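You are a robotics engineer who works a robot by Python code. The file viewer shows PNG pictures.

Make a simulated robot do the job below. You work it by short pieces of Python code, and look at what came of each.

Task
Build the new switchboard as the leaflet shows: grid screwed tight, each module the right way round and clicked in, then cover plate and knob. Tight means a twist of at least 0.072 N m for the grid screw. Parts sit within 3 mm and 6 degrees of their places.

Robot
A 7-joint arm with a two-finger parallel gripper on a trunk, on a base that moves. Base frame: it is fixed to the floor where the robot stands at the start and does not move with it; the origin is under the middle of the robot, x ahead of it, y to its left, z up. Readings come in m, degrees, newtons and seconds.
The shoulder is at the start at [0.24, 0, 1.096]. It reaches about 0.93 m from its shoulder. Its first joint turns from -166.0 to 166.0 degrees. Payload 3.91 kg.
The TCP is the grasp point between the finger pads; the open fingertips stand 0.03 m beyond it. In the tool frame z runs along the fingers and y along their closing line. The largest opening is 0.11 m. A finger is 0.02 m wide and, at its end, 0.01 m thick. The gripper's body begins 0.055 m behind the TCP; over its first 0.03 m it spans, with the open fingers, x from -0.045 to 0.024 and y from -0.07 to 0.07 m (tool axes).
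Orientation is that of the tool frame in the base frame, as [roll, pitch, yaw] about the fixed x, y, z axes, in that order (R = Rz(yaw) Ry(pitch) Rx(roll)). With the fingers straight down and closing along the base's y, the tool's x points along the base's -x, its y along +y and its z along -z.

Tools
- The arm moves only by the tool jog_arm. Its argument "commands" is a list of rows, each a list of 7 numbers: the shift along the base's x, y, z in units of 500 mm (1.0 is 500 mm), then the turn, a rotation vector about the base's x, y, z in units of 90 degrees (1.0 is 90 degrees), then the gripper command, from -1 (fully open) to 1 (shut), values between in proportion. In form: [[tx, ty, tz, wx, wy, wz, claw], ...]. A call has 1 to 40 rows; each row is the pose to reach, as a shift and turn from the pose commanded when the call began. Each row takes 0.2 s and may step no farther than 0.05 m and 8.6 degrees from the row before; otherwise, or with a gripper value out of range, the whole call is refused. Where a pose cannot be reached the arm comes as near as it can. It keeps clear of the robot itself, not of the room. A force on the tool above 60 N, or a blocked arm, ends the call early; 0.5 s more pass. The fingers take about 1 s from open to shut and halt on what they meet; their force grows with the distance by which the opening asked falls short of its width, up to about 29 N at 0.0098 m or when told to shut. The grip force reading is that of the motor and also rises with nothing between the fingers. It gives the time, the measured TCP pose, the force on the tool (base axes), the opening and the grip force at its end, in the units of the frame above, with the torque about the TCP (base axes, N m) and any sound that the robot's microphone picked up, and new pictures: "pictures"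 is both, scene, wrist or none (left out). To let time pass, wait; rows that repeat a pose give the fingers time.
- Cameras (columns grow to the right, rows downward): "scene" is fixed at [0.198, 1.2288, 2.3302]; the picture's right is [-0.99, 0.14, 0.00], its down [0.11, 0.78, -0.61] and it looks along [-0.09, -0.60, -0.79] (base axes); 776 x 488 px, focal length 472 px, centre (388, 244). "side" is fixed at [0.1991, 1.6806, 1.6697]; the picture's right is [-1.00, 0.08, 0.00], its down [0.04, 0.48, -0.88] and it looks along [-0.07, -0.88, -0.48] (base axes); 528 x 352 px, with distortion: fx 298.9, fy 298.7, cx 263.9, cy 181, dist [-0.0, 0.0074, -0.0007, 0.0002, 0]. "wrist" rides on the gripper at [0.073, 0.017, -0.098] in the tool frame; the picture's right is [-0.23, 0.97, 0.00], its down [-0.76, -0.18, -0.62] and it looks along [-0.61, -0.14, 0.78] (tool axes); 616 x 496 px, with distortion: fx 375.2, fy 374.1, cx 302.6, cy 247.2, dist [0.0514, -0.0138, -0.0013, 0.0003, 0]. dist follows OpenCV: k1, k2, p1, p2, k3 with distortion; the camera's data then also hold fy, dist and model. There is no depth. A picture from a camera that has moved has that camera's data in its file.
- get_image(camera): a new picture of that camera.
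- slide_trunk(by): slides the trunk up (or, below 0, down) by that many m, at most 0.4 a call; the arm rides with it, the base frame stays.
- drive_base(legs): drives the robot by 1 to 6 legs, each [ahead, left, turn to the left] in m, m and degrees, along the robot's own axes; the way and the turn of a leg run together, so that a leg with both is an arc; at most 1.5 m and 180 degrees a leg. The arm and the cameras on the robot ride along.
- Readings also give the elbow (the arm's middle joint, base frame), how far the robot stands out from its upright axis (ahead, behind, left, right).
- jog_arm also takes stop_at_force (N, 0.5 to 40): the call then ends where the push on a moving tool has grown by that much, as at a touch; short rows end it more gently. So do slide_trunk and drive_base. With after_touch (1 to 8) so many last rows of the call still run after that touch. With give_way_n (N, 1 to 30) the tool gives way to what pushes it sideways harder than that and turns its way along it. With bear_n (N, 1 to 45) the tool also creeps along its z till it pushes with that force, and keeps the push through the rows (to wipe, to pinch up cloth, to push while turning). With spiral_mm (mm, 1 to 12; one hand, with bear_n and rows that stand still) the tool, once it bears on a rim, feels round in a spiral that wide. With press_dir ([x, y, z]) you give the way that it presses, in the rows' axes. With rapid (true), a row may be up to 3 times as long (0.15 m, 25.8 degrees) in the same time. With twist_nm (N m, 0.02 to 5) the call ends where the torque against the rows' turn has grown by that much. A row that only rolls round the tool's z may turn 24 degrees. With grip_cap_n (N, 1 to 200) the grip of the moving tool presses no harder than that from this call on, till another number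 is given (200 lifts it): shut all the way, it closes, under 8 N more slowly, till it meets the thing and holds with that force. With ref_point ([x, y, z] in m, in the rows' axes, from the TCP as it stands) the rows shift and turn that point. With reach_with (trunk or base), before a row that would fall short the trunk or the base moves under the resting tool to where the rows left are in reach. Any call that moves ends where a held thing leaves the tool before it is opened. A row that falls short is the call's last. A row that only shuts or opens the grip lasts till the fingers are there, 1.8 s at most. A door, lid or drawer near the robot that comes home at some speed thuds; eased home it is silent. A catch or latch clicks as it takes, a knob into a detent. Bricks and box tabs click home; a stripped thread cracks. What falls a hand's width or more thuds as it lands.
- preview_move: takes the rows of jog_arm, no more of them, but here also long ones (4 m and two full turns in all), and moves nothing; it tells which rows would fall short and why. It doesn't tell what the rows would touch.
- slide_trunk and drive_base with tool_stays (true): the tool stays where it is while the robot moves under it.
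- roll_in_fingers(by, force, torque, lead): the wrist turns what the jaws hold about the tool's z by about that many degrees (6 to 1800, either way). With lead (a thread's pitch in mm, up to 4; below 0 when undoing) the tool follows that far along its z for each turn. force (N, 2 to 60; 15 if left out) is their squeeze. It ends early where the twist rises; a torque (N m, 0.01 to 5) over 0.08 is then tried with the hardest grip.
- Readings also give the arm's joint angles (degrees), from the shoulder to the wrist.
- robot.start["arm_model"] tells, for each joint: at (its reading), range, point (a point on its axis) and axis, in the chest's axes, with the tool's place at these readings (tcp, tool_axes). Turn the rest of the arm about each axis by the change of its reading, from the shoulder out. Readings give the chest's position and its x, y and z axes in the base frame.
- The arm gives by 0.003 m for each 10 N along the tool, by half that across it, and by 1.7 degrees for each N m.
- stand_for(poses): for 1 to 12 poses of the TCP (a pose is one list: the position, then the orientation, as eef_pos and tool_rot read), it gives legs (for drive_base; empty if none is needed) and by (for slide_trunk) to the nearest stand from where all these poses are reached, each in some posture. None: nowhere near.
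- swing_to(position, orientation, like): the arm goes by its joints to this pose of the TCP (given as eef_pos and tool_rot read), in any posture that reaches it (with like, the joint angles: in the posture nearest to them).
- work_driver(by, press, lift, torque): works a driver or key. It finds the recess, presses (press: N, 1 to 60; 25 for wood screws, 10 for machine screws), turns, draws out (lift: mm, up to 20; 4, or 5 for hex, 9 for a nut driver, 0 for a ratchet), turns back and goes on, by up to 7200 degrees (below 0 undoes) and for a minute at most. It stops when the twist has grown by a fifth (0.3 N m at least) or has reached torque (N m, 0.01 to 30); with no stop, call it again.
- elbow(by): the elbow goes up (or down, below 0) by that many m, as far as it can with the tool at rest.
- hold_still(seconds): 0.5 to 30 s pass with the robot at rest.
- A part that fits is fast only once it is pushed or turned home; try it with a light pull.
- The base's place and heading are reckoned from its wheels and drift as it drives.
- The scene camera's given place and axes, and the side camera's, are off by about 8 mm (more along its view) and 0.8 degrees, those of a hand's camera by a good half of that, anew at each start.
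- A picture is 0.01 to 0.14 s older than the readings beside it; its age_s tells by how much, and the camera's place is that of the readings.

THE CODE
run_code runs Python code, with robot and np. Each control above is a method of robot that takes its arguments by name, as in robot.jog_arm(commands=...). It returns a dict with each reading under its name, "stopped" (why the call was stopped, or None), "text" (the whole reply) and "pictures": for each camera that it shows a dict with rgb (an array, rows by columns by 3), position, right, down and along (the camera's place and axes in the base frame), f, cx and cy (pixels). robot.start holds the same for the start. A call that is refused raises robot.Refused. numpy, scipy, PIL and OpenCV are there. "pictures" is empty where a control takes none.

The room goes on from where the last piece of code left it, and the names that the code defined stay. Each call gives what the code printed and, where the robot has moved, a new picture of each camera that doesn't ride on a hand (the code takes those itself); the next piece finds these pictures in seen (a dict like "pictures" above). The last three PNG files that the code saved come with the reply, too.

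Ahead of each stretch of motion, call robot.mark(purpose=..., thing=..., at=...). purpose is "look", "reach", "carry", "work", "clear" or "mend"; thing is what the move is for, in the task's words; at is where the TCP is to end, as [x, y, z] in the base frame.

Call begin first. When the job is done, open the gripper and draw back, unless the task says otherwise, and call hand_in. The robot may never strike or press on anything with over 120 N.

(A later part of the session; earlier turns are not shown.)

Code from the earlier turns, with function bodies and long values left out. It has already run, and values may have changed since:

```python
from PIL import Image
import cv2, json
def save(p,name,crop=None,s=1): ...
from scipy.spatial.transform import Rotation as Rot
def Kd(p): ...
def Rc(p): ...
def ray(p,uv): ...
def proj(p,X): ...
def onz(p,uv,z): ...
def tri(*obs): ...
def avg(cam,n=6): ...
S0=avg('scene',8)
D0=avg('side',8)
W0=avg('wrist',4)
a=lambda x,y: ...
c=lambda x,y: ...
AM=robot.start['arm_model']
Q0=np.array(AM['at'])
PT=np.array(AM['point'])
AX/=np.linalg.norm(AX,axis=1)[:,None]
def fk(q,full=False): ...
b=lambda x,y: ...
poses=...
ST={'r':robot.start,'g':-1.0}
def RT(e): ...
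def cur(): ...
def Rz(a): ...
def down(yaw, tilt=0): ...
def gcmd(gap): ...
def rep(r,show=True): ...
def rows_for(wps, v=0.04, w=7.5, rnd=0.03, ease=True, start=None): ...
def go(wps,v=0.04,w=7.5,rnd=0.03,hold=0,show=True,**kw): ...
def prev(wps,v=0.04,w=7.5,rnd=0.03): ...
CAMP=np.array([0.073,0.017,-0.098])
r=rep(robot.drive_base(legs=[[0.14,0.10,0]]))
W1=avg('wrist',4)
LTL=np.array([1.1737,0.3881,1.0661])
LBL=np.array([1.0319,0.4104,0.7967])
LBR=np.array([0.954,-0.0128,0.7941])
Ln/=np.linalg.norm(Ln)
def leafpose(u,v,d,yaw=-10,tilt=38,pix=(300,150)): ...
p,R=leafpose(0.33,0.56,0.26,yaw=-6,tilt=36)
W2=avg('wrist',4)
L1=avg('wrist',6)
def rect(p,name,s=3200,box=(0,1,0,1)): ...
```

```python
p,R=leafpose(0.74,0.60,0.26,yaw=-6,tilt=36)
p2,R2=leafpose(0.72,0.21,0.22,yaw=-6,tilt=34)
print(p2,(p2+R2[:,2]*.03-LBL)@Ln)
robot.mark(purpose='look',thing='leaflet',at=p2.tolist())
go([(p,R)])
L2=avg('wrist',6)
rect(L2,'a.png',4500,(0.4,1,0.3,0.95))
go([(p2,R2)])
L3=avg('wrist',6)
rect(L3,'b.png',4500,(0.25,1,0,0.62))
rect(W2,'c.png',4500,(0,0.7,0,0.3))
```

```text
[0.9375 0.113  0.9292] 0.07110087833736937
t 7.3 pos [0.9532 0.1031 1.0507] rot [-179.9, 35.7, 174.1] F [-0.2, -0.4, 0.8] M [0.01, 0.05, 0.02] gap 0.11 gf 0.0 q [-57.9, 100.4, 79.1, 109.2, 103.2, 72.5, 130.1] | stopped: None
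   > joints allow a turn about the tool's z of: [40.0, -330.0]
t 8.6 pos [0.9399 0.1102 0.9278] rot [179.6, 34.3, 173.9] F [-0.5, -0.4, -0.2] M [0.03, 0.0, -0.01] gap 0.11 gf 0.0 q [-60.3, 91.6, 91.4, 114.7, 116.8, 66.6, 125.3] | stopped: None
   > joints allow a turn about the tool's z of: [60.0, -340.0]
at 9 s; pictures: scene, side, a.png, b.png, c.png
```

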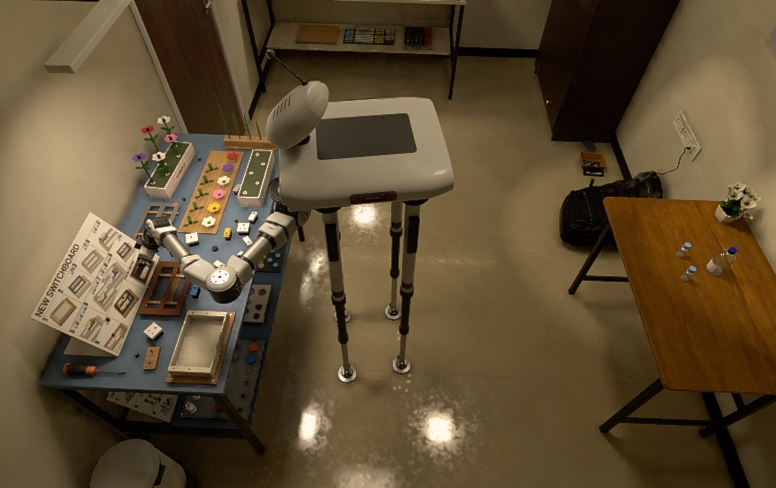

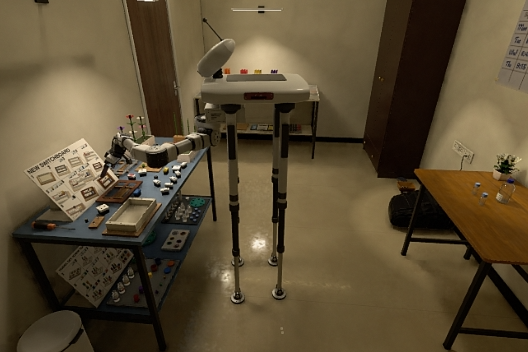

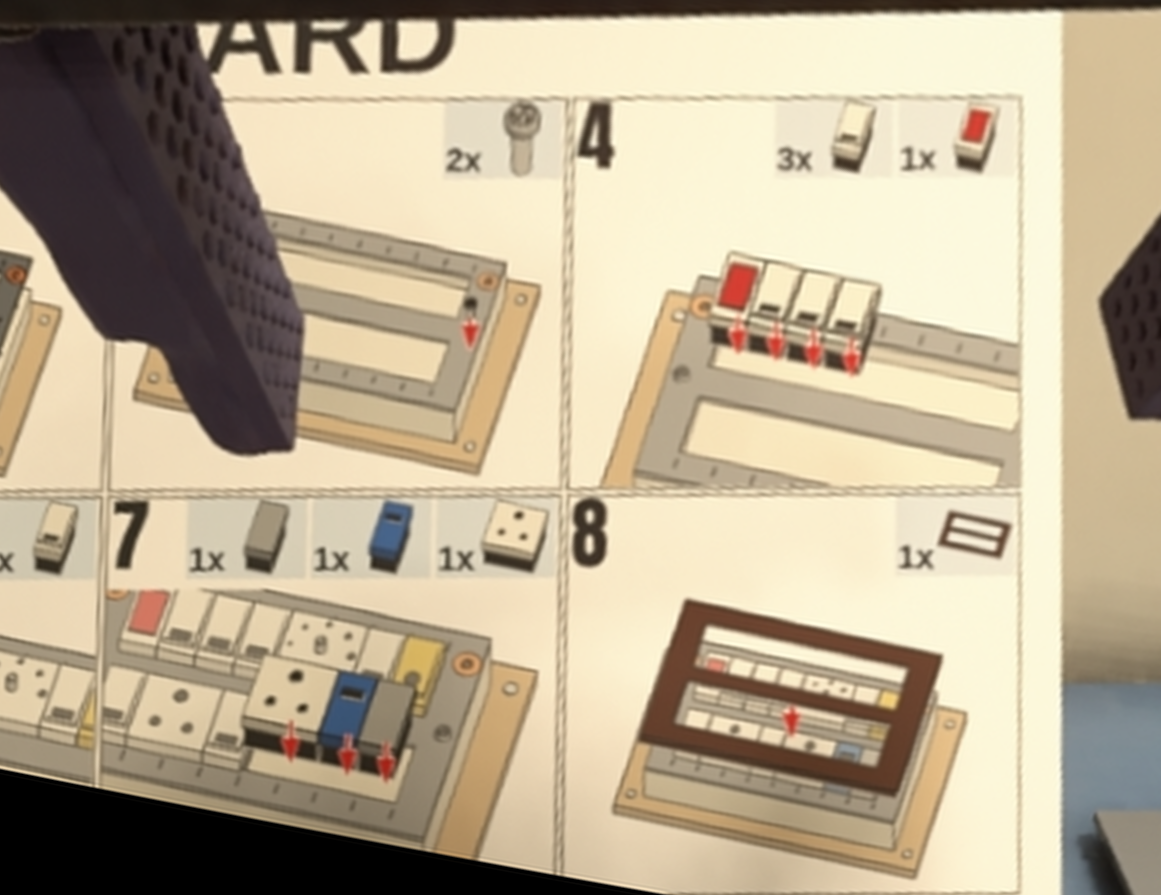

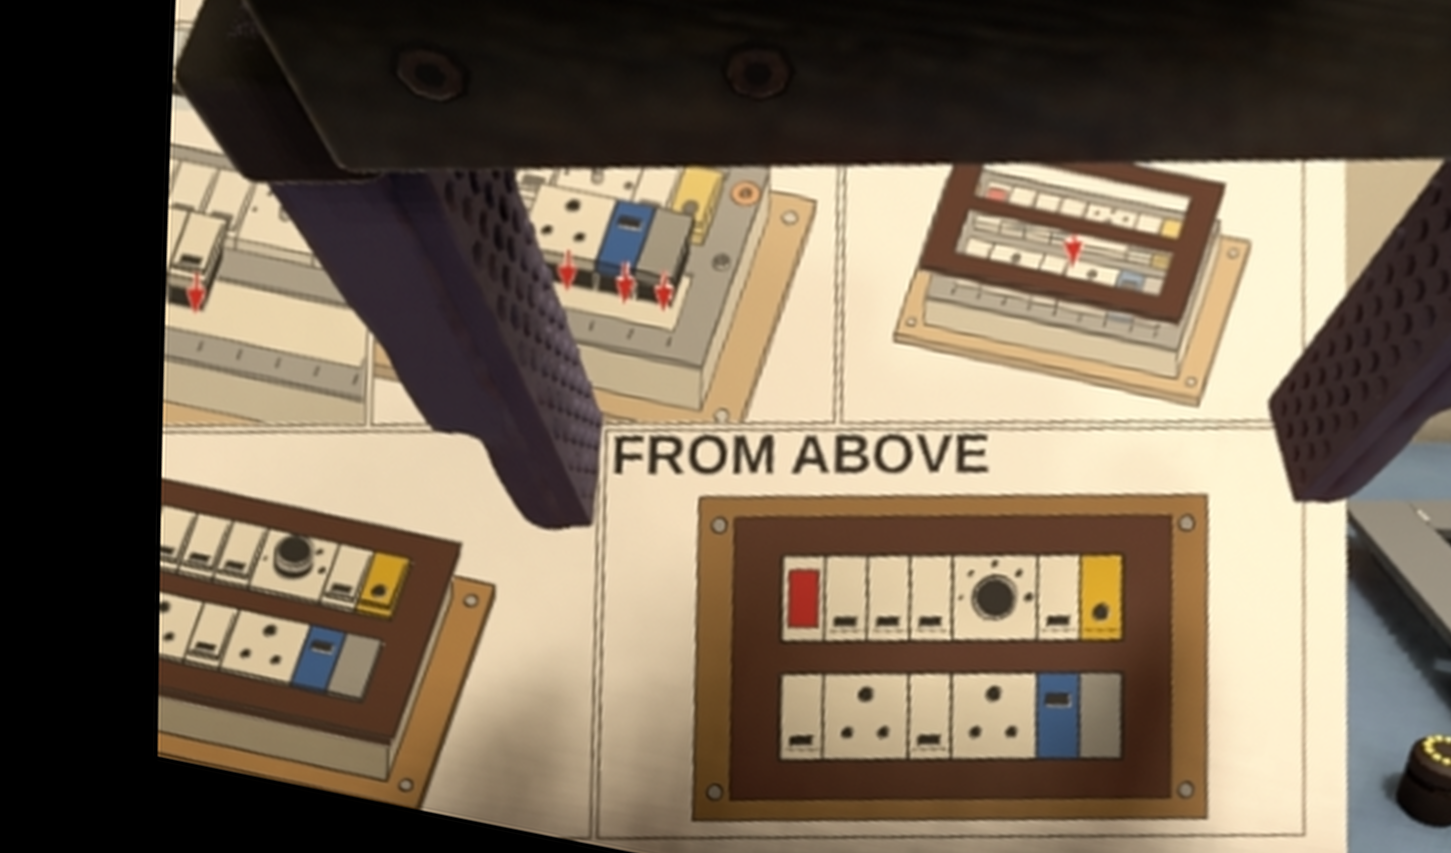

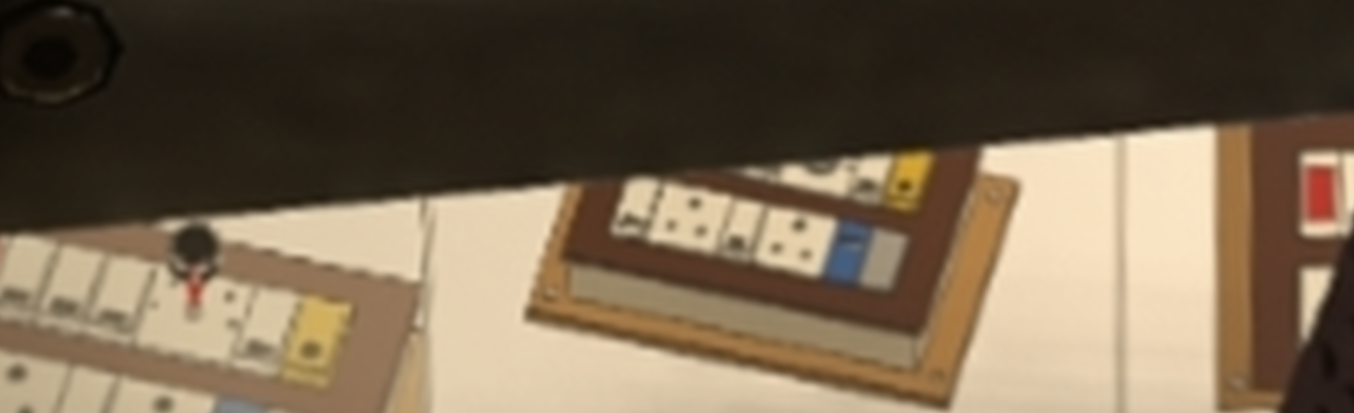

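```python
rect(L3,'a.png',9000,(0.56,0.97,0,0.33))
for k,u,v in[('purple',(141,158),c(555,92)),('white',(159,156),c(614,110)),('red',(147,129),c(598,32)),('planter',a(500,66),c(553,200)),('planter2',a(576,73),c(610,210))]:
    print(k,*tri((S0,u),(D0,v)))
prev([([0.86,0.0,0.98],down(20,8)),([0.965,-0.19,0.98],down(80))])
save(S0,'b.png',(115,105,215,255),7)
```

```text
purple [ 1.0023 -0.3587  1.0135] [3.35, 2.01]
white [ 0.9542 -0.418   0.9663] [2.5, 1.5]
red [ 0.9771 -0.4838  1.0601] [2.45, 1.44]
planter [ 1.0461 -0.3615  0.8553] [2.0, 1.23]
planter2 [ 0.9695 -0.3546  0.8405] [1.78, 1.1]
15 rows: every row is in reach
at 9 s; pictures: scene, side, a.png, b.png
```

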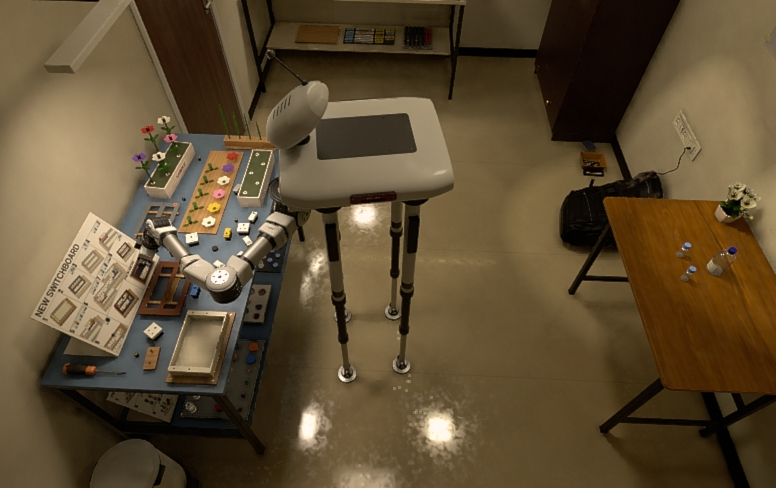

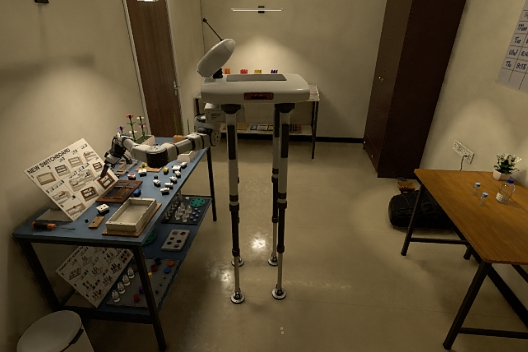

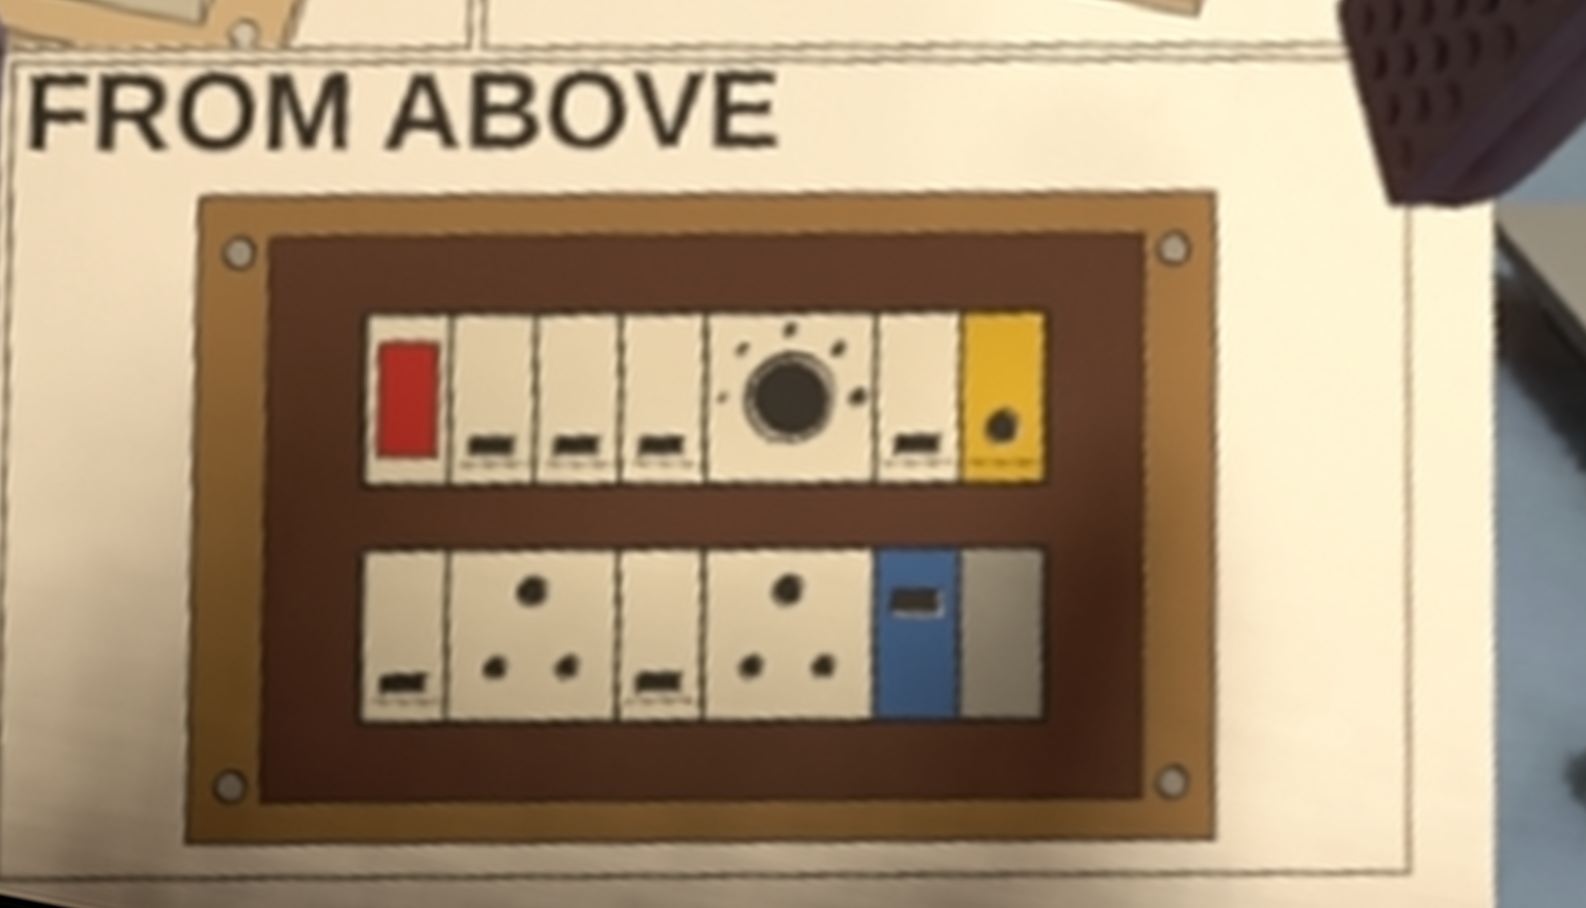

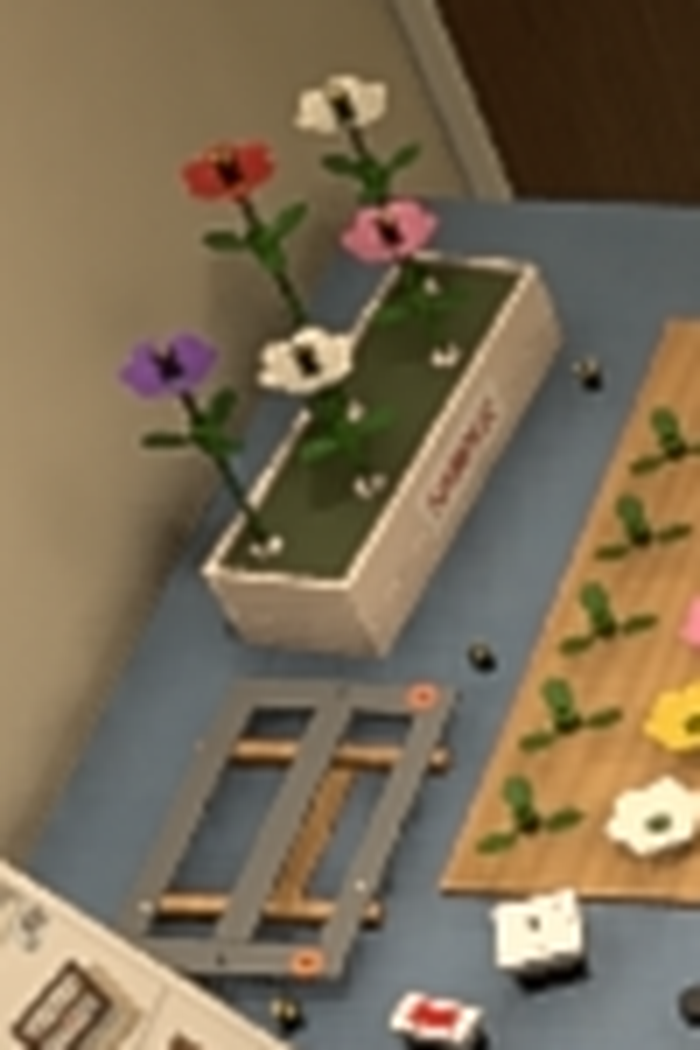

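```python
robot.mark(purpose='reach',thing='grid',at=[0.975,-0.18,0.835])
go([([0.875,0.02,0.975],down(0,12)),([0.895,-0.12,0.99],down(15,0))])
G1=avg('wrist',6);save(G1,'a.png',(0,0,616,350),2.5)
go([([0.965,-0.18,0.96],down(80),gcmd(0.07))])
G2=avg('wrist',6);save(G2,'b.png',(0,0,616,350),2.5)
```

```text
t 10.8 pos [ 0.8888 -0.1181  0.992 ] rot [-179.8, -0.1, -165.1] F [0.3, -0.5, -0.4] M [0.03, -0.03, -0.06] gap 0.11 gf 0.1 q [-21.8, 100.4, 85.9, 87.9, 79.8, 94.3, 98.1] | stopped: None
   > joints allow a turn about the tool's z of: [70.0, -280.0]
t 14.0 pos [ 0.9688 -0.1811  0.9596] rot [179.9, -0.2, -100.1] F [-0.5, -0.6, -0.4] M [0.02, 0.0, -0.01] gap 0.07 gf 0.0 q [-4.6, 98.7, 93.2, 59.2, 80.7, 91.7, 45.5] | stopped: None
   > joints allow a turn about the tool's z of: [120.0, -220.0]
at 14 s; pictures: scene, side, a.png, b.png
```

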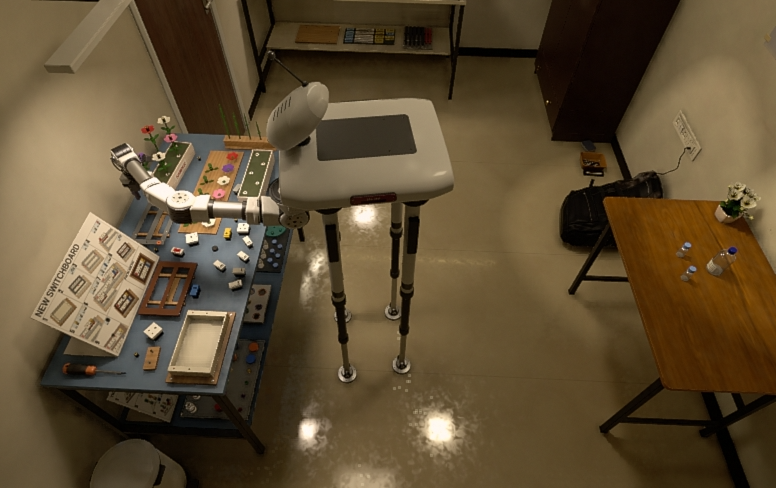

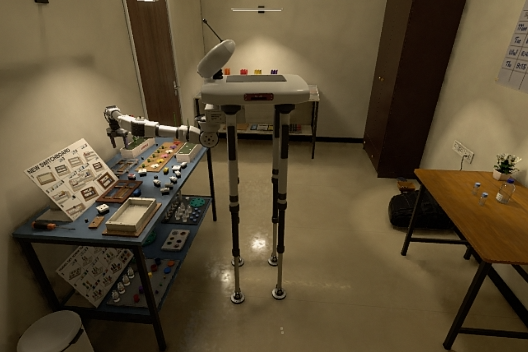

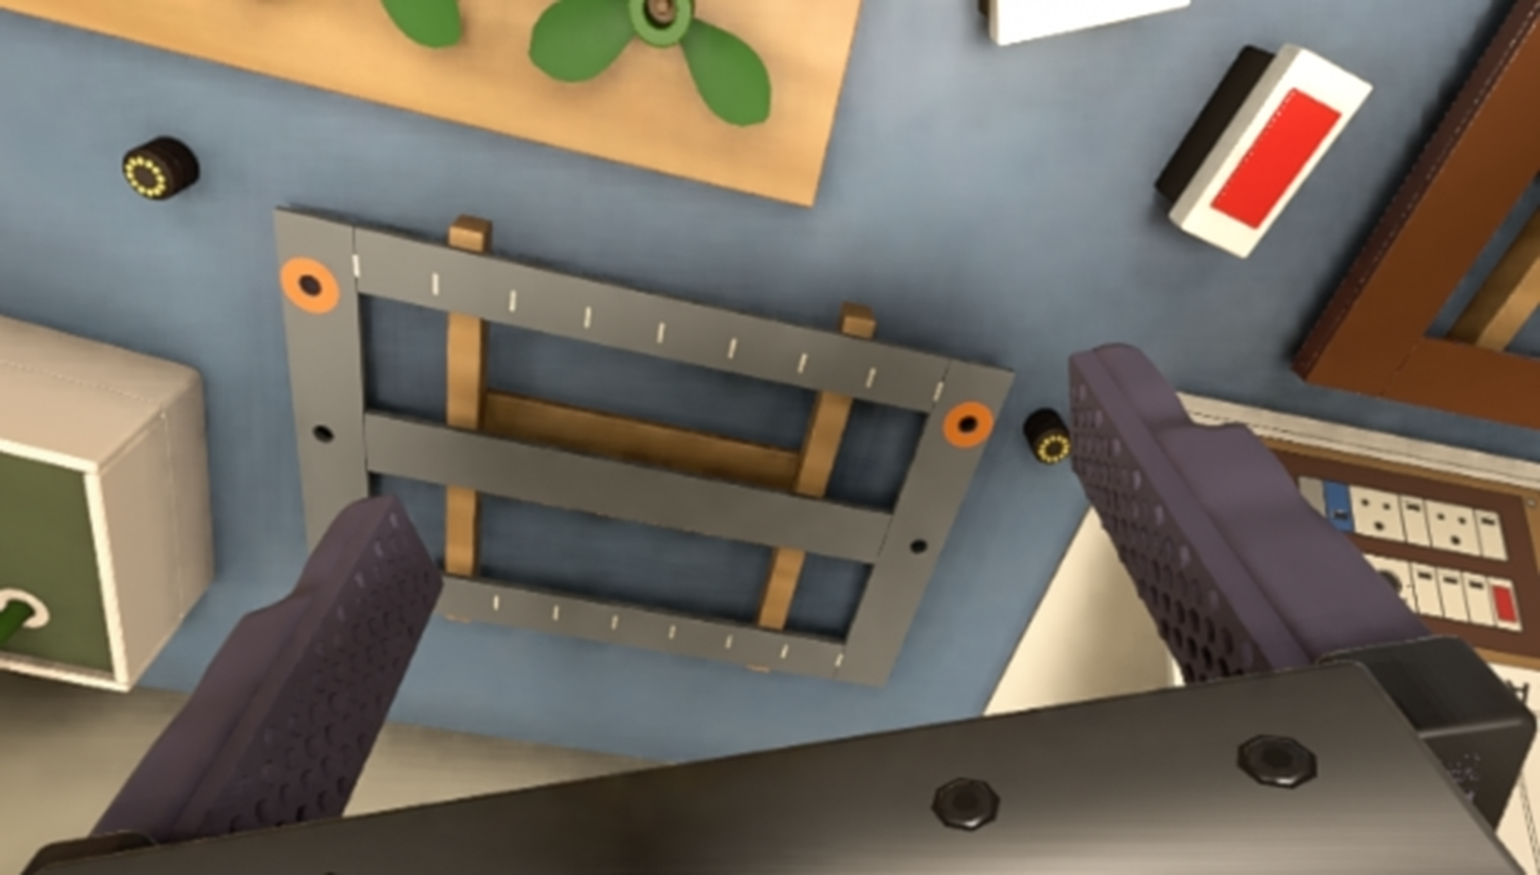

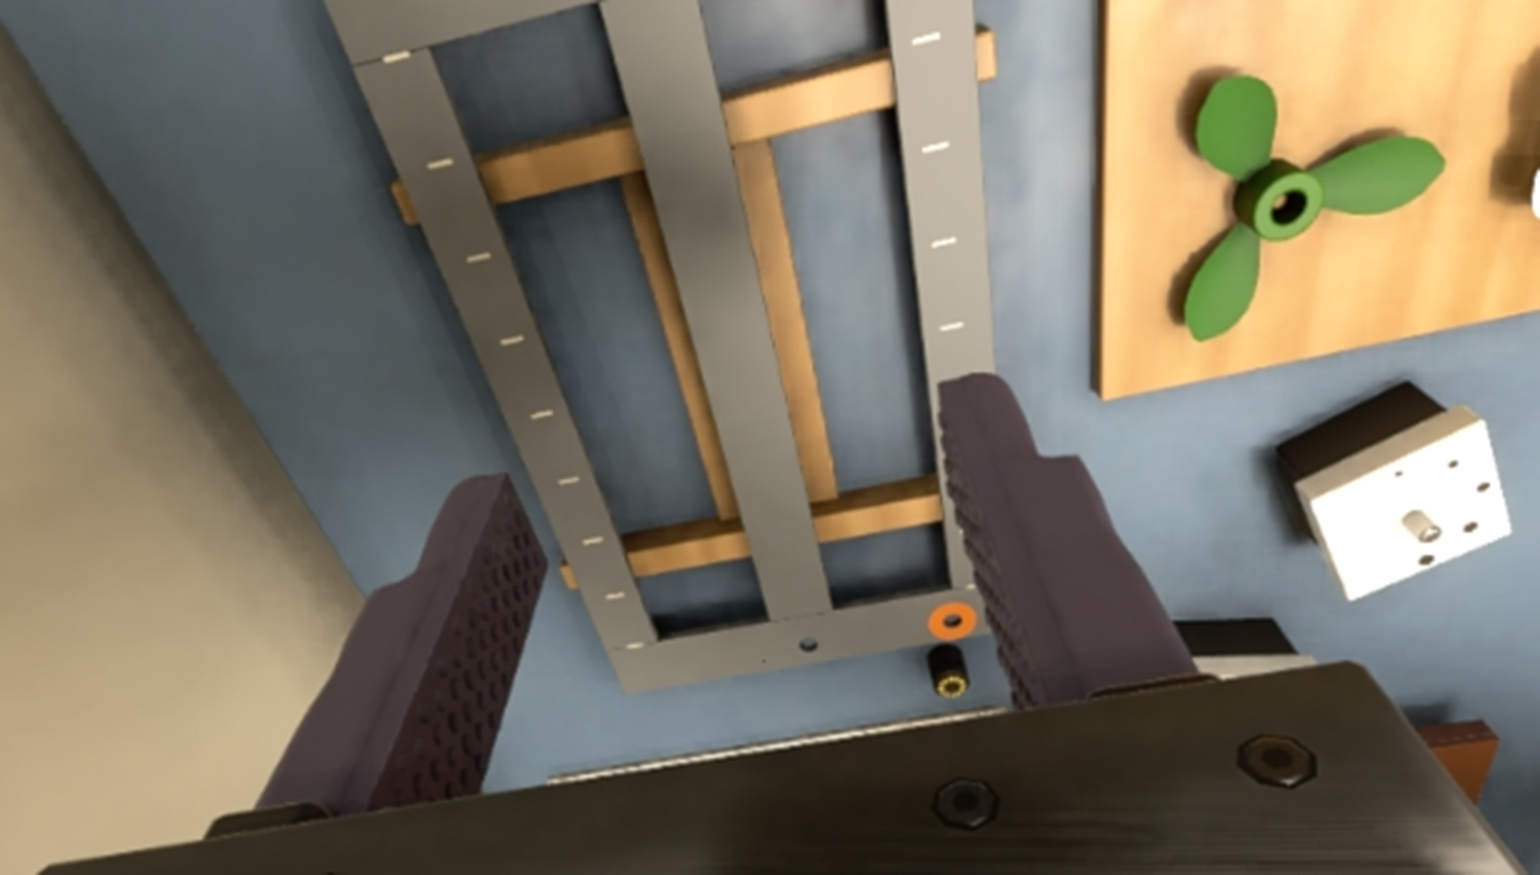

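```python
R00=RT(robot.start['tool_rot'])
HE_R=R00.T@Rc(W0); HE_t=R00.T@(W0['position']-np.array(robot.start['eef_pos']))
print(HE_R,HE_t)
def tcp_of(p):
    R=Rc(p)@HE_R.T; return p['position']-R@HE_t,R
for p in (W1,W2,L1,L2,L3,G1,G2):
    t,R=tcp_of(p);print(t,Rot.from_matrix(R).as_euler('xyz',degrees=True))
for i in range(3):
    p=robot.get_image(camera='wrist')['pictures']['wrist'];print(p['position'],p['along'],p['right'])
print(ST['r']['text'])
def blob(p,uv,r=5,sign=1,ch=None):
    im=p['rgb'].astype(float);g=im.mean(2) if ch is None else im@np.array(ch,float)
    u,v=uv
    for it in range(3):
        x0,y0=int(round(u)),int(round(v));ys,xs=np.mgrid[max(y0-r,0):y0+r+1,max(x0-r,0):x0+r+1]
        w=g[ys,xs]*sign;m=(xs-u)**2+(ys-v)**2<=r*r
        bg=np.median(w[m&((xs-u)**2+(ys-v)**2>=(r-1.5)**2)]);w=np.clip(w-bg-0.25*(w[m].max()-bg),0,None)*m
        u,v=(w*xs).sum()/w.sum(),(w*ys).sum()/w.sum()
    return np.array([u,v])
f=lambda x,y,s=2.5:np.array([(x+.5)/s-.5,(y+.5)/s-.5])
OBS=[]
near1=[(356,265),(435,284),(513,301),(587,317),(661,333),(732,348),(802,363),(871,377),(938,391)]
far1={2:(496,602),3:(556,612),4:(614,622),5:(672,632),6:(729,641),7:(784,651),8:(839,660)}
near2={1:(926,39),2:(935,147),3:(944,242),4:(952,326)}
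far2={0:(396,57),1:(440,163),2:(478,257),3:(511,340),4:(541,414),5:(568,481),6:(592,541),7:(615,596),8:(634,646)}
for i,uv in enumerate(near1): OBS.append(('G1','gn%d'%i,blob(G1,f(*uv),7)))
for i,uv in far1.items(): OBS.append(('G1','gf%d'%i,blob(G1,f(*uv),6)))
for i,uv in near2.items(): OBS.append(('G2','gn%d'%i,blob(G2,f(*uv),8)))
for i,uv in far2.items(): OBS.append(('G2','gf%d'%i,blob(G2,f(*uv),8 if i<5 else 6)))
OBS+=[('G1','ringR',blob(G1,f(310,286),7,-1)),('G1','ringL',blob(G1,f(968,424),6,-1)),('G1','holeR',blob(G1,f(323,433),7,-1)),('G1','holeL',blob(G1,f(919,546),6,-1)),('G2','ringL',blob(G2,f(952,621),5,-1)),('G2','holeL',blob(G2,f(808,645),6,-1))]
OBS+=[('G1','woodc',f(812,207)),('G2','woodc',f(1103,401))]
PIC=dict(W0=W0,W1=W1,W2=W2,L1=L1,L2=L2,L3=L3,G1=G1,G2=G2)
names=sorted(set(o[1] for o in OBS))
for n in names:
    ob=[(PIC[a_],uv) for a_,b_,uv in OBS if b_==n]
    if len(ob)>1: print(n,*tri(*ob))
```

```text
[[-0.2266 -0.7628 -0.6057]
 [ 0.974  -0.1771 -0.1414]
 [ 0.0006 -0.622   0.7831]] [ 0.0733  0.018  -0.0978]
[0.5536 0.3473 1.0774] [-179.9857    0.1366  179.7972]
[0.7629 0.368  1.0317] [179.7634   6.0053 178.0456]
[0.9821 0.2773 1.0418] [-179.8482   36.2995  173.8803]
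[0.9534 0.1008 1.0512] [-179.9518   35.885   174.1147]
[0.938  0.112  0.9292] [179.6291  34.543  173.9055]
[ 0.8895 -0.1193  0.9922] [-179.8079    0.1855 -165.144 ]
[ 0.9703 -0.18    0.9598] [ 179.8971    0.0655 -100.1744]
[ 0.9398 -0.2491  1.0575] [ 0.2449  0.5723 -0.7826] [-0.9186  0.3951  0.0014]
[ 0.9398 -0.2491  1.0575] [ 0.2449  0.5723 -0.7826] [-0.9186  0.3951  0.0014]
[ 0.9398 -0.2491  1.0575] [ 0.2449  0.5723 -0.7826] [-0.9186  0.3951  0.0014]
time_s: 14.0
eef_pos: [0.9688, -0.1811, 0.9596]
tool_rot: [179.9, -0.2, -100.1]
force: [-0.5, -0.6, -0.4]
moment: [0.02, 0.0, -0.01]
finger_gap: 0.07
gripper_force: 0.0
joint angles: [-4.6, 98.7, 93.2, 59.2, 80.7, 91.7, 45.5]
elbow: [0.7313, 0.0933, 1.1484]
joints allow a turn about the tool's z of: [120.0, -220.0]
trunk travel left (down, up): [-0.611, 0.071]
robot x, y, heading: [0.1356, 0.101, -0.2]
stands out: [0.894, 0.34, 0.34, 0.376]
chest position: [0.2753, 0.1002, 1.0951]
chest axes: [[1.0, -0.003, 0.0], [0.003, 1.0, 0.0], [0.0, 0.0, 1.0]]
gf2 [ 1.0296 -0.2087  0.8184] [3.77, 5.73]
gf3 [ 1.0339 -0.1876  0.8184] [3.59, 5.16]
gf4 [ 1.0379 -0.1664  0.8179] [3.48, 4.75]
gf5 [ 1.0421 -0.1452  0.8176] [3.27, 4.27]
gf6 [ 1.0466 -0.1239  0.8172] [3.06, 3.84]
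gf7 [ 1.0506 -0.1026  0.8172] [2.9, 3.5]
gf8 [ 1.055  -0.0812  0.8164] [2.89, 3.37]
gn1 [ 0.9149 -0.2089  0.8156] [5.99, 8.63]
gn2 [ 0.9191 -0.1876  0.8155] [5.66, 7.59]
gn3 [ 0.9231 -0.1662  0.8152] [5.42, 6.82]
gn4 [ 0.9271 -0.1448  0.815 ] [5.21, 6.19]
holeL [ 1.0018 -0.0571  0.8154] [3.69, 3.89]
ringL [ 0.9544 -0.0478  0.8148] [4.06, 3.99]
woodc [ 0.8931 -0.1012  0.8046] [5.14, 5.3]
at 14 s; pictures: none, as the robot has not moved
```

```python
from scipy.optimize import least_squares
def gmask(gap):
    m=np.ones((496,616),np.uint8)*255
    cv2.fillPoly(m,[np.array([(0,335),(540,255),(616,250),(616,496),(0,496)],np.int32)],0)
    cv2.fillPoly(m,[np.array([(25,340),(90,238),(140,190),(165,190),(185,232),(140,330)],np.int32)],0)
    cv2.fillPoly(m,[np.array([(420,135),(460,130),(505,165),(580,255),(470,280),(420,190)],np.int32)],0)
    return m
def leafmap(p,s=2200):
    Wd=int(0.43*s);H=int(0.306*s)
    u,v=np.meshgrid(np.linspace(0,1,Wd),np.linspace(1,0,H))
    X=LBL+u[...,None]*(LBR-LBL)+v[...,None]*(LTL-LBL)
    uv=proj(p,X.reshape(-1,3)).reshape(H,Wd,2).astype(np.float32)
    im=cv2.remap(cv2.cvtColor(p['rgb'],cv2.COLOR_RGB2GRAY),uv[...,0],uv[...,1],cv2.INTER_CUBIC)
    m=cv2.erode(cv2.remap(gmask(.11),uv[...,0],uv[...,1],cv2.INTER_NEAREST),np.ones((25,25),np.uint8))
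    return im,m,uv
from scipy.ndimage import map_coordinates
LM={k:leafmap(PIC[k]) for k in('L1','L2','L3','W2','G1')}
def samp(uv,xy): return np.array([map_coordinates(uv[...,i],[[xy[1]],[xy[0]]],order=1)[0] for i in (0,1)])
cnt=0
for A_,B_ in[('L1','L2'),('L2','L3'),('L1','L3'),('W2','L3'),('G1','L3')]:
    ia,ma,ua=LM[A_];ib,mb,ub=LM[B_]
    cs=cv2.goodFeaturesToTrack(ia,14,0.08,35,mask=ma&mb,blockSize=7)
    n=0
    if cs is None: continue
    for x,y in cs.reshape(-1,2).astype(int):
        h=12;s_=28
        if min(x,y)<h+s_ or x>ia.shape[1]-h-s_-1 or y>ia.shape[0]-h-s_-1: continue
        res=cv2.matchTemplate(ib[y-h-s_:y+h+s_+1,x-h-s_:x+h+s_+1],ia[y-h:y+h+1,x-h:x+h+1],cv2.TM_CCOEFF_NORMED)
        _,mx,_,(j,i)=cv2.minMaxLoc(res)
        if mx<0.88 or min(i,j)==0 or max(i,j)==2*s_: continue
        dx=.5*(res[i,j-1]-res[i,j+1])/(res[i,j-1]-2*mx+res[i,j+1]);dy=.5*(res[i-1,j]-res[i+1,j])/(res[i-1,j]-2*mx+res[i+1,j])
        xb,yb=x+j-s_+dx,y+i-s_+dy
        if not mb[int(yb),int(xb)]: continue
        OBS+=[(A_,'lf%d'%cnt,samp(ua,(x,y))),(B_,'lf%d'%cnt,samp(ub,(xb,yb)))];cnt+=1;n+=1
        print('(%.0f,%.0f)'%(xb-x,yb-y),end=' ')
    print(A_,B_,n)
def mosaic(items,name,r=14,s=10,cols=6):
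    tiles=[]
    for it in items:
        p,uv=it[0],it[1]
        M=np.array([[s,0,(r-uv[0])*s],[0,s,(r-uv[1])*s]],float)
        t=cv2.warpAffine(p['rgb'],M,(2*r*s,2*r*s),flags=cv2.INTER_CUBIC)
        cv2.drawMarker(t,(r*s,r*s),(0,255,0),cv2.MARKER_CROSS,14,1)
        if len(it)>2: cv2.putText(t,str(it[2]),(3,14),0,0.5,(0,255,255),1)
        t[:1]=255;t[:,:1]=255;tiles.append(t)
    while len(tiles)%cols: tiles.append(np.zeros_like(tiles[0]))
    Image.fromarray(np.vstack([np.hstack(tiles[i:i+cols]) for i in range(0,len(tiles),cols)])).save(name)
new=[('W1','bpinR',f(633,531,2)),('W2','bpinR',f(455,168,2)),('W2','bpinL',f(1046,108,2)),('W1','bholeR',blob(W1,f(630,461,2),5,-1)),('W1','bs1',blob(W1,f(601,513,2),5,1,(-1,0,1))),('W2','bs1',blob(W2,f(428,183,2),7,1,(-1,0,1))),
('W1','bc1',f(620,553,2)),('W2','bc1',f(446,220,2)),('W2','bc2',f(1049,163,2)),('W1','usb',blob(W1,f(458,553,2),7,-1)),('W2','usb',blob(W2,f(203,250,2),12,-1)),
('W2','ringL',blob(W2,f(30,586,2),4,-1)),('W2','holeL',blob(W2,f(77,631,2),5,-1)),('W2','cyl1',f(87,580,2)),('G1','cyl1',f(1053,448)),('G2','cyl1',f(952,686)),
('W1','covc',f(634,570,2)),('W2','covc',f(492,283,2))]
mosaic([(PIC[a_],uv,a_+b_) for a_,b_,uv in new],'a.png',12,10)
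```

```text
(-7,-1) (-9,-1) (-8,-0) (-7,-1) (-7,-0) (-8,-1) (-9,-1) (-7,-1) (-8,-1) (-7,-1) (-24,-5) (-7,-0) (-4,-1) (-9,-1) L1 L2 14
(-4,-8) (-4,-8) (-5,-9) (-4,-8) (-3,-9) (-5,-9) (-6,-9) (-3,-9) (-6,-8) L2 L3 9
(-17,-10) (-17,-10) (-17,-10) (-17,-9) (-14,-10) (-16,-9) (-15,-10) (-18,-10) L1 L3 8
(-23,-17) (-22,-16) W2 L3 2
(20,-25) (18,-24) (20,-24) (-2,-24) G1 L3 4
at 14 s; pictures: a.png
```

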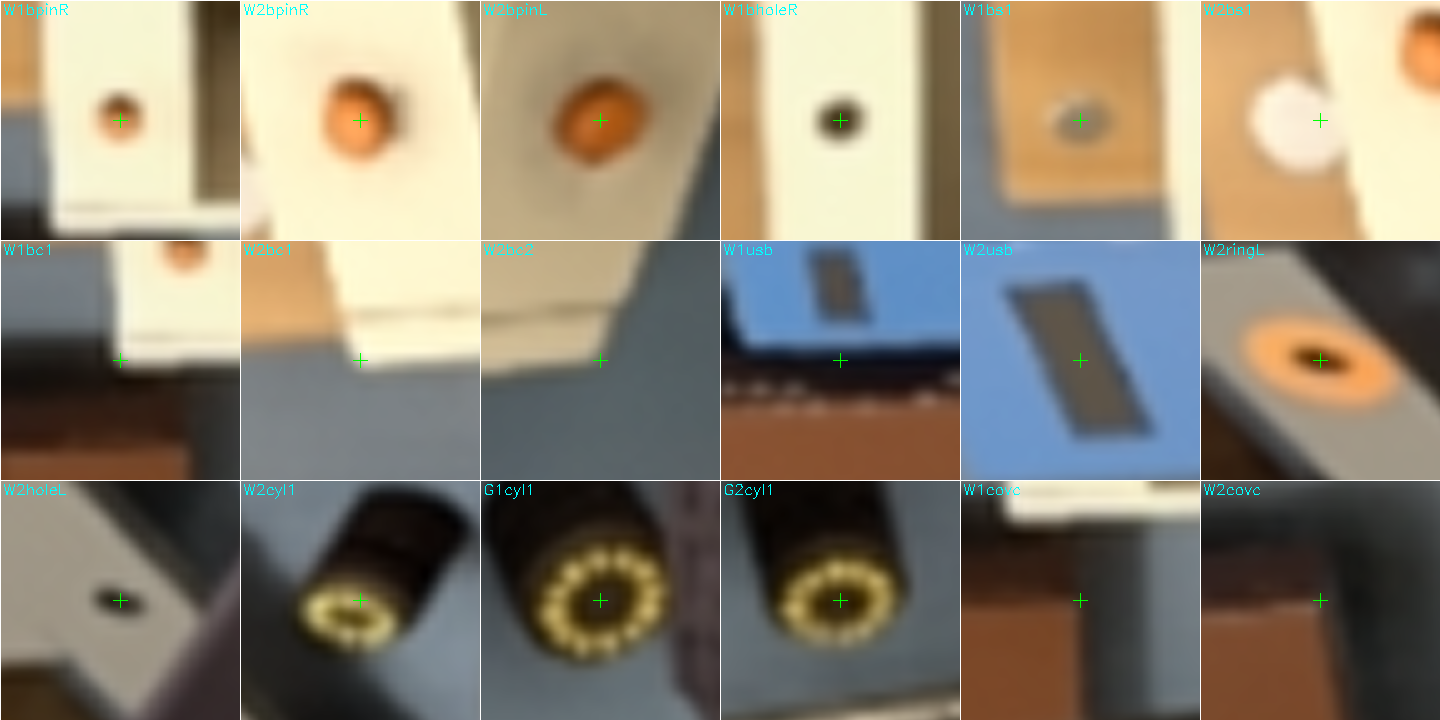

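```python
fix={('W2','cyl1'):(-1.0,1.5),('W2','bs1'):(-1.8,.3),('W1','covc'):(0,.7),('W2','covc'):(-.5,.9),('W1','bc1'):(0,.4),('W2','bc1'):(-.2,.9),('G2','cyl1'):(-.2,.3)}
for a_,b_,uv in new:
    if (a_,b_)==('W1','usb'): uv=f(458,553,2)
    OBS.append((a_,b_,uv+np.array(fix.get((a_,b_),(0,0)))))
HE=np.zeros(6)   # correction in camera axes: rotation vector, shift
def corr(p,he=None,dp=None):
    he=HE if he is None else he
    R=Rc(p);q=dict(p);pos=p['position']+R@he[3:];R=R@Rot.from_rotvec(he[:3]).as_matrix()
    if dp is not None:
        t,_=tcp_of(p);D=Rot.from_rotvec(dp[:3]).as_matrix();pos=t+D@(pos-t)+dp[3:];R=D@R
    q['position']=pos;q['right'],q['down'],q['along']=R.T;return q
def bundle(OBS,sp=0.0005,sr=0.1,extra=None,verbose=True):
    cn={}
    for o in OBS: cn.setdefault(o[1],[]).append(o)
    pn=[n for n in cn if len(cn[n])>1];ob=[o for o in OBS if o[1] in pn];cams=sorted(set(o[0] for o in ob))
    X0=np.array([tri(*[(corr(PIC[o[0]]),o[2]) for o in cn[n]])[0] for n in pn])
    grp={c_:(np.array([pn.index(o[1]) for o in ob if o[0]==c_]),np.array([o[2] for o in ob if o[0]==c_])) for c_ in cams}
    def un(x): return x[:6],x[6:6+6*len(cams)].reshape(-1,6),x[6+6*len(cams):].reshape(-1,3)
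    def res(x):
        he,dp,X=un(x);r=[]
        for i,c_ in enumerate(cams):
            e=(proj(corr(PIC[c_],he,dp[i]),X[grp[c_][0]])-grp[c_][1])/0.35
            n=np.linalg.norm(e,axis=1,keepdims=True)+1e-9
            r.append((e*np.sqrt(9*np.log1p(n*n/9))/n).ravel())
        r+=[he[:3]/np.radians(.45),he[3:]/.004,(dp[:,:3]/np.radians(sr)).ravel(),(dp[:,3:]/sp).ravel()]
        if extra: r.append(extra(dict(zip(pn,X)),he))
        return np.concatenate(r)
    s=least_squares(res,np.r_[HE,np.zeros(6*len(cams)),X0.ravel()],x_scale=0.001,max_nfev=30)
    he,dp,X=un(s.x);C=np.linalg.inv(s.jac.T@s.jac)
    if verbose:
        print('he rot deg',np.degrees(he[:3]),'+-',np.degrees(np.sqrt(np.diag(C)[:3])),'shift tool mm',HE_R@he[3:]*1e3,'+-',np.sqrt(np.diag(HE_R@C[3:6,3:6]@HE_R.T))*1e3)
        for i,c_ in enumerate(cams):
            e=np.linalg.norm(proj(corr(PIC[c_],he,dp[i]),X[grp[c_][0]])-grp[c_][1],axis=1)
            print(c_,'drot',np.degrees(dp[i,:3]).round(2),'dpos',(dp[i,3:]*1e3).round(2),'med %.2f max %.1f'%(np.median(e),e.max()))
    return he,dict(zip(cams,dp)),dict(zip(pn,X))
def flat(X,he):
    z=np.array([X[n][2] for n in X if n[:2] in('gn','gf') or n[:4] in('ring','hole')]);return (z-z.mean())/0.0004
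he,DP,XS=bundle(OBS,extra=flat)
for n in XS:
    if not n.startswith('lf'): print(n,XS[n])
```

```text
he rot deg [-0.0352  0.2717 -0.0142] +- [0.1237 0.131  0.1165] shift tool mm [  5.3217   5.7382 -11.0769] +- [1.355  0.9319 1.5834]
G1 drot [ 0.05 -0.01  0.01] dpos [0.19 0.18 0.18] med 0.08 max 4.8
G2 drot [-0.03 -0.   -0.  ] dpos [-0.08 -0.1  -0.11] med 0.09 max 0.3
L1 drot [-0.08  0.03  0.  ] dpos [-0.26  0.01  0.32] med 0.03 max 2.7
L2 drot [0.11 0.   0.03] dpos [-0.04  0.95 -0.13] med 0.03 max 0.4
L3 drot [ 0.    0.03 -0.06] dpos [ 0.07 -0.98 -0.5 ] med 0.05 max 0.2
W1 drot [ 0.02 -0.01  0.04] dpos [-0.01  0.26  0.06] med 0.22 max 0.3
W2 drot [-0.05 -0.06 -0.01] dpos [ 0.13 -0.32  0.18] med 0.14 max 0.2
gn1 [ 0.9093 -0.2087  0.817 ]
gn2 [ 0.9135 -0.1864  0.817 ]
gn3 [ 0.9176 -0.1642  0.8169]
gn4 [ 0.9216 -0.142   0.8169]
gf2 [ 1.0298 -0.208   0.817 ]
gf3 [ 1.0341 -0.1859  0.817 ]
gf4 [ 1.0381 -0.1636  0.817 ]
gf5 [ 1.0422 -0.1414  0.817 ]
gf6 [ 1.0466 -0.1192  0.8169]
gf7 [ 1.0507 -0.0969  0.817 ]
gf8 [ 1.0548 -0.0748  0.8169]
ringL [ 0.9494 -0.0413  0.8171]
holeL [ 0.9988 -0.0504  0.8169]
woodc [ 0.8862 -0.0971  0.8071]
bpinR [0.7662 0.3219 0.8512]
bs1 [0.7824 0.298  0.8091]
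bc1 [0.7846 0.31   0.849 ]
usb [0.7774 0.2043 0.8304]
cyl1 [ 0.9582 -0.0109  0.8161]
covc [0.8265 0.3105 0.8233]
at 14 s; pictures: none, as the robot has not moved
```

```python
HE=he.copy()
def toolcam(p=None):
    q=dict(W0 if p is None else p);R=HE_R@Rot.from_rotvec(HE[:3]).as_matrix()
    q['position']=HE_t+HE_R@HE[3:];q['right'],q['down'],q['along']=R.T;return q
def overlay(p,lines,name,crop=(0,0,616,350),s=2.5,gain=1.0,col=(0,255,0),gamma=1.0):
    x0,y0,x1,y1=crop
    M=np.array([[s,0,-x0*s],[0,s,-y0*s]],float)
    im=cv2.warpAffine(p['rgb'],M,(int((x1-x0)*s),int((y1-y0)*s)),flags=cv2.INTER_CUBIC)
    im=np.clip(255*(im/255.)**gamma*gain,0,255).astype(np.uint8)
    for L in lines:
        c_=col
        if isinstance(L,tuple): L,c_=L
        L=np.array(L,float)
        if L.ndim==1:
            uv=(proj(p,L)-[x0,y0])*s;cv2.drawMarker(im,tuple(int(round(z)) for z in uv),c_,cv2.MARKER_CROSS,10,1);continue
        D=np.vstack([np.linspace(L[i],L[i+1],6) for i in range(len(L)-1)])
        uv=(proj(p,D)-[x0,y0])*s
        cv2.polylines(im,[np.round(uv*16).astype(np.int32)],False,c_,1,cv2.LINE_AA,4)
    if name: Image.fromarray(im).save(name)
    return im
def pads(gap): return [[(-.01,s*gap/2,-.03),(-.01,s*gap/2,.03),(.01,s*gap/2,.03),(.01,s*gap/2,-.03)] for s in(-1,1)]
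ims=[]
for p,gap in((G1,.11),(G2,.07)):
    ims.append(overlay(toolcam(p),pads(gap),None,(70,120,540,300),3.3,gamma=0.7))
Image.fromarray(np.vstack(ims)).save('a.png')
```

```text
at 14 s; pictures: a.png
```

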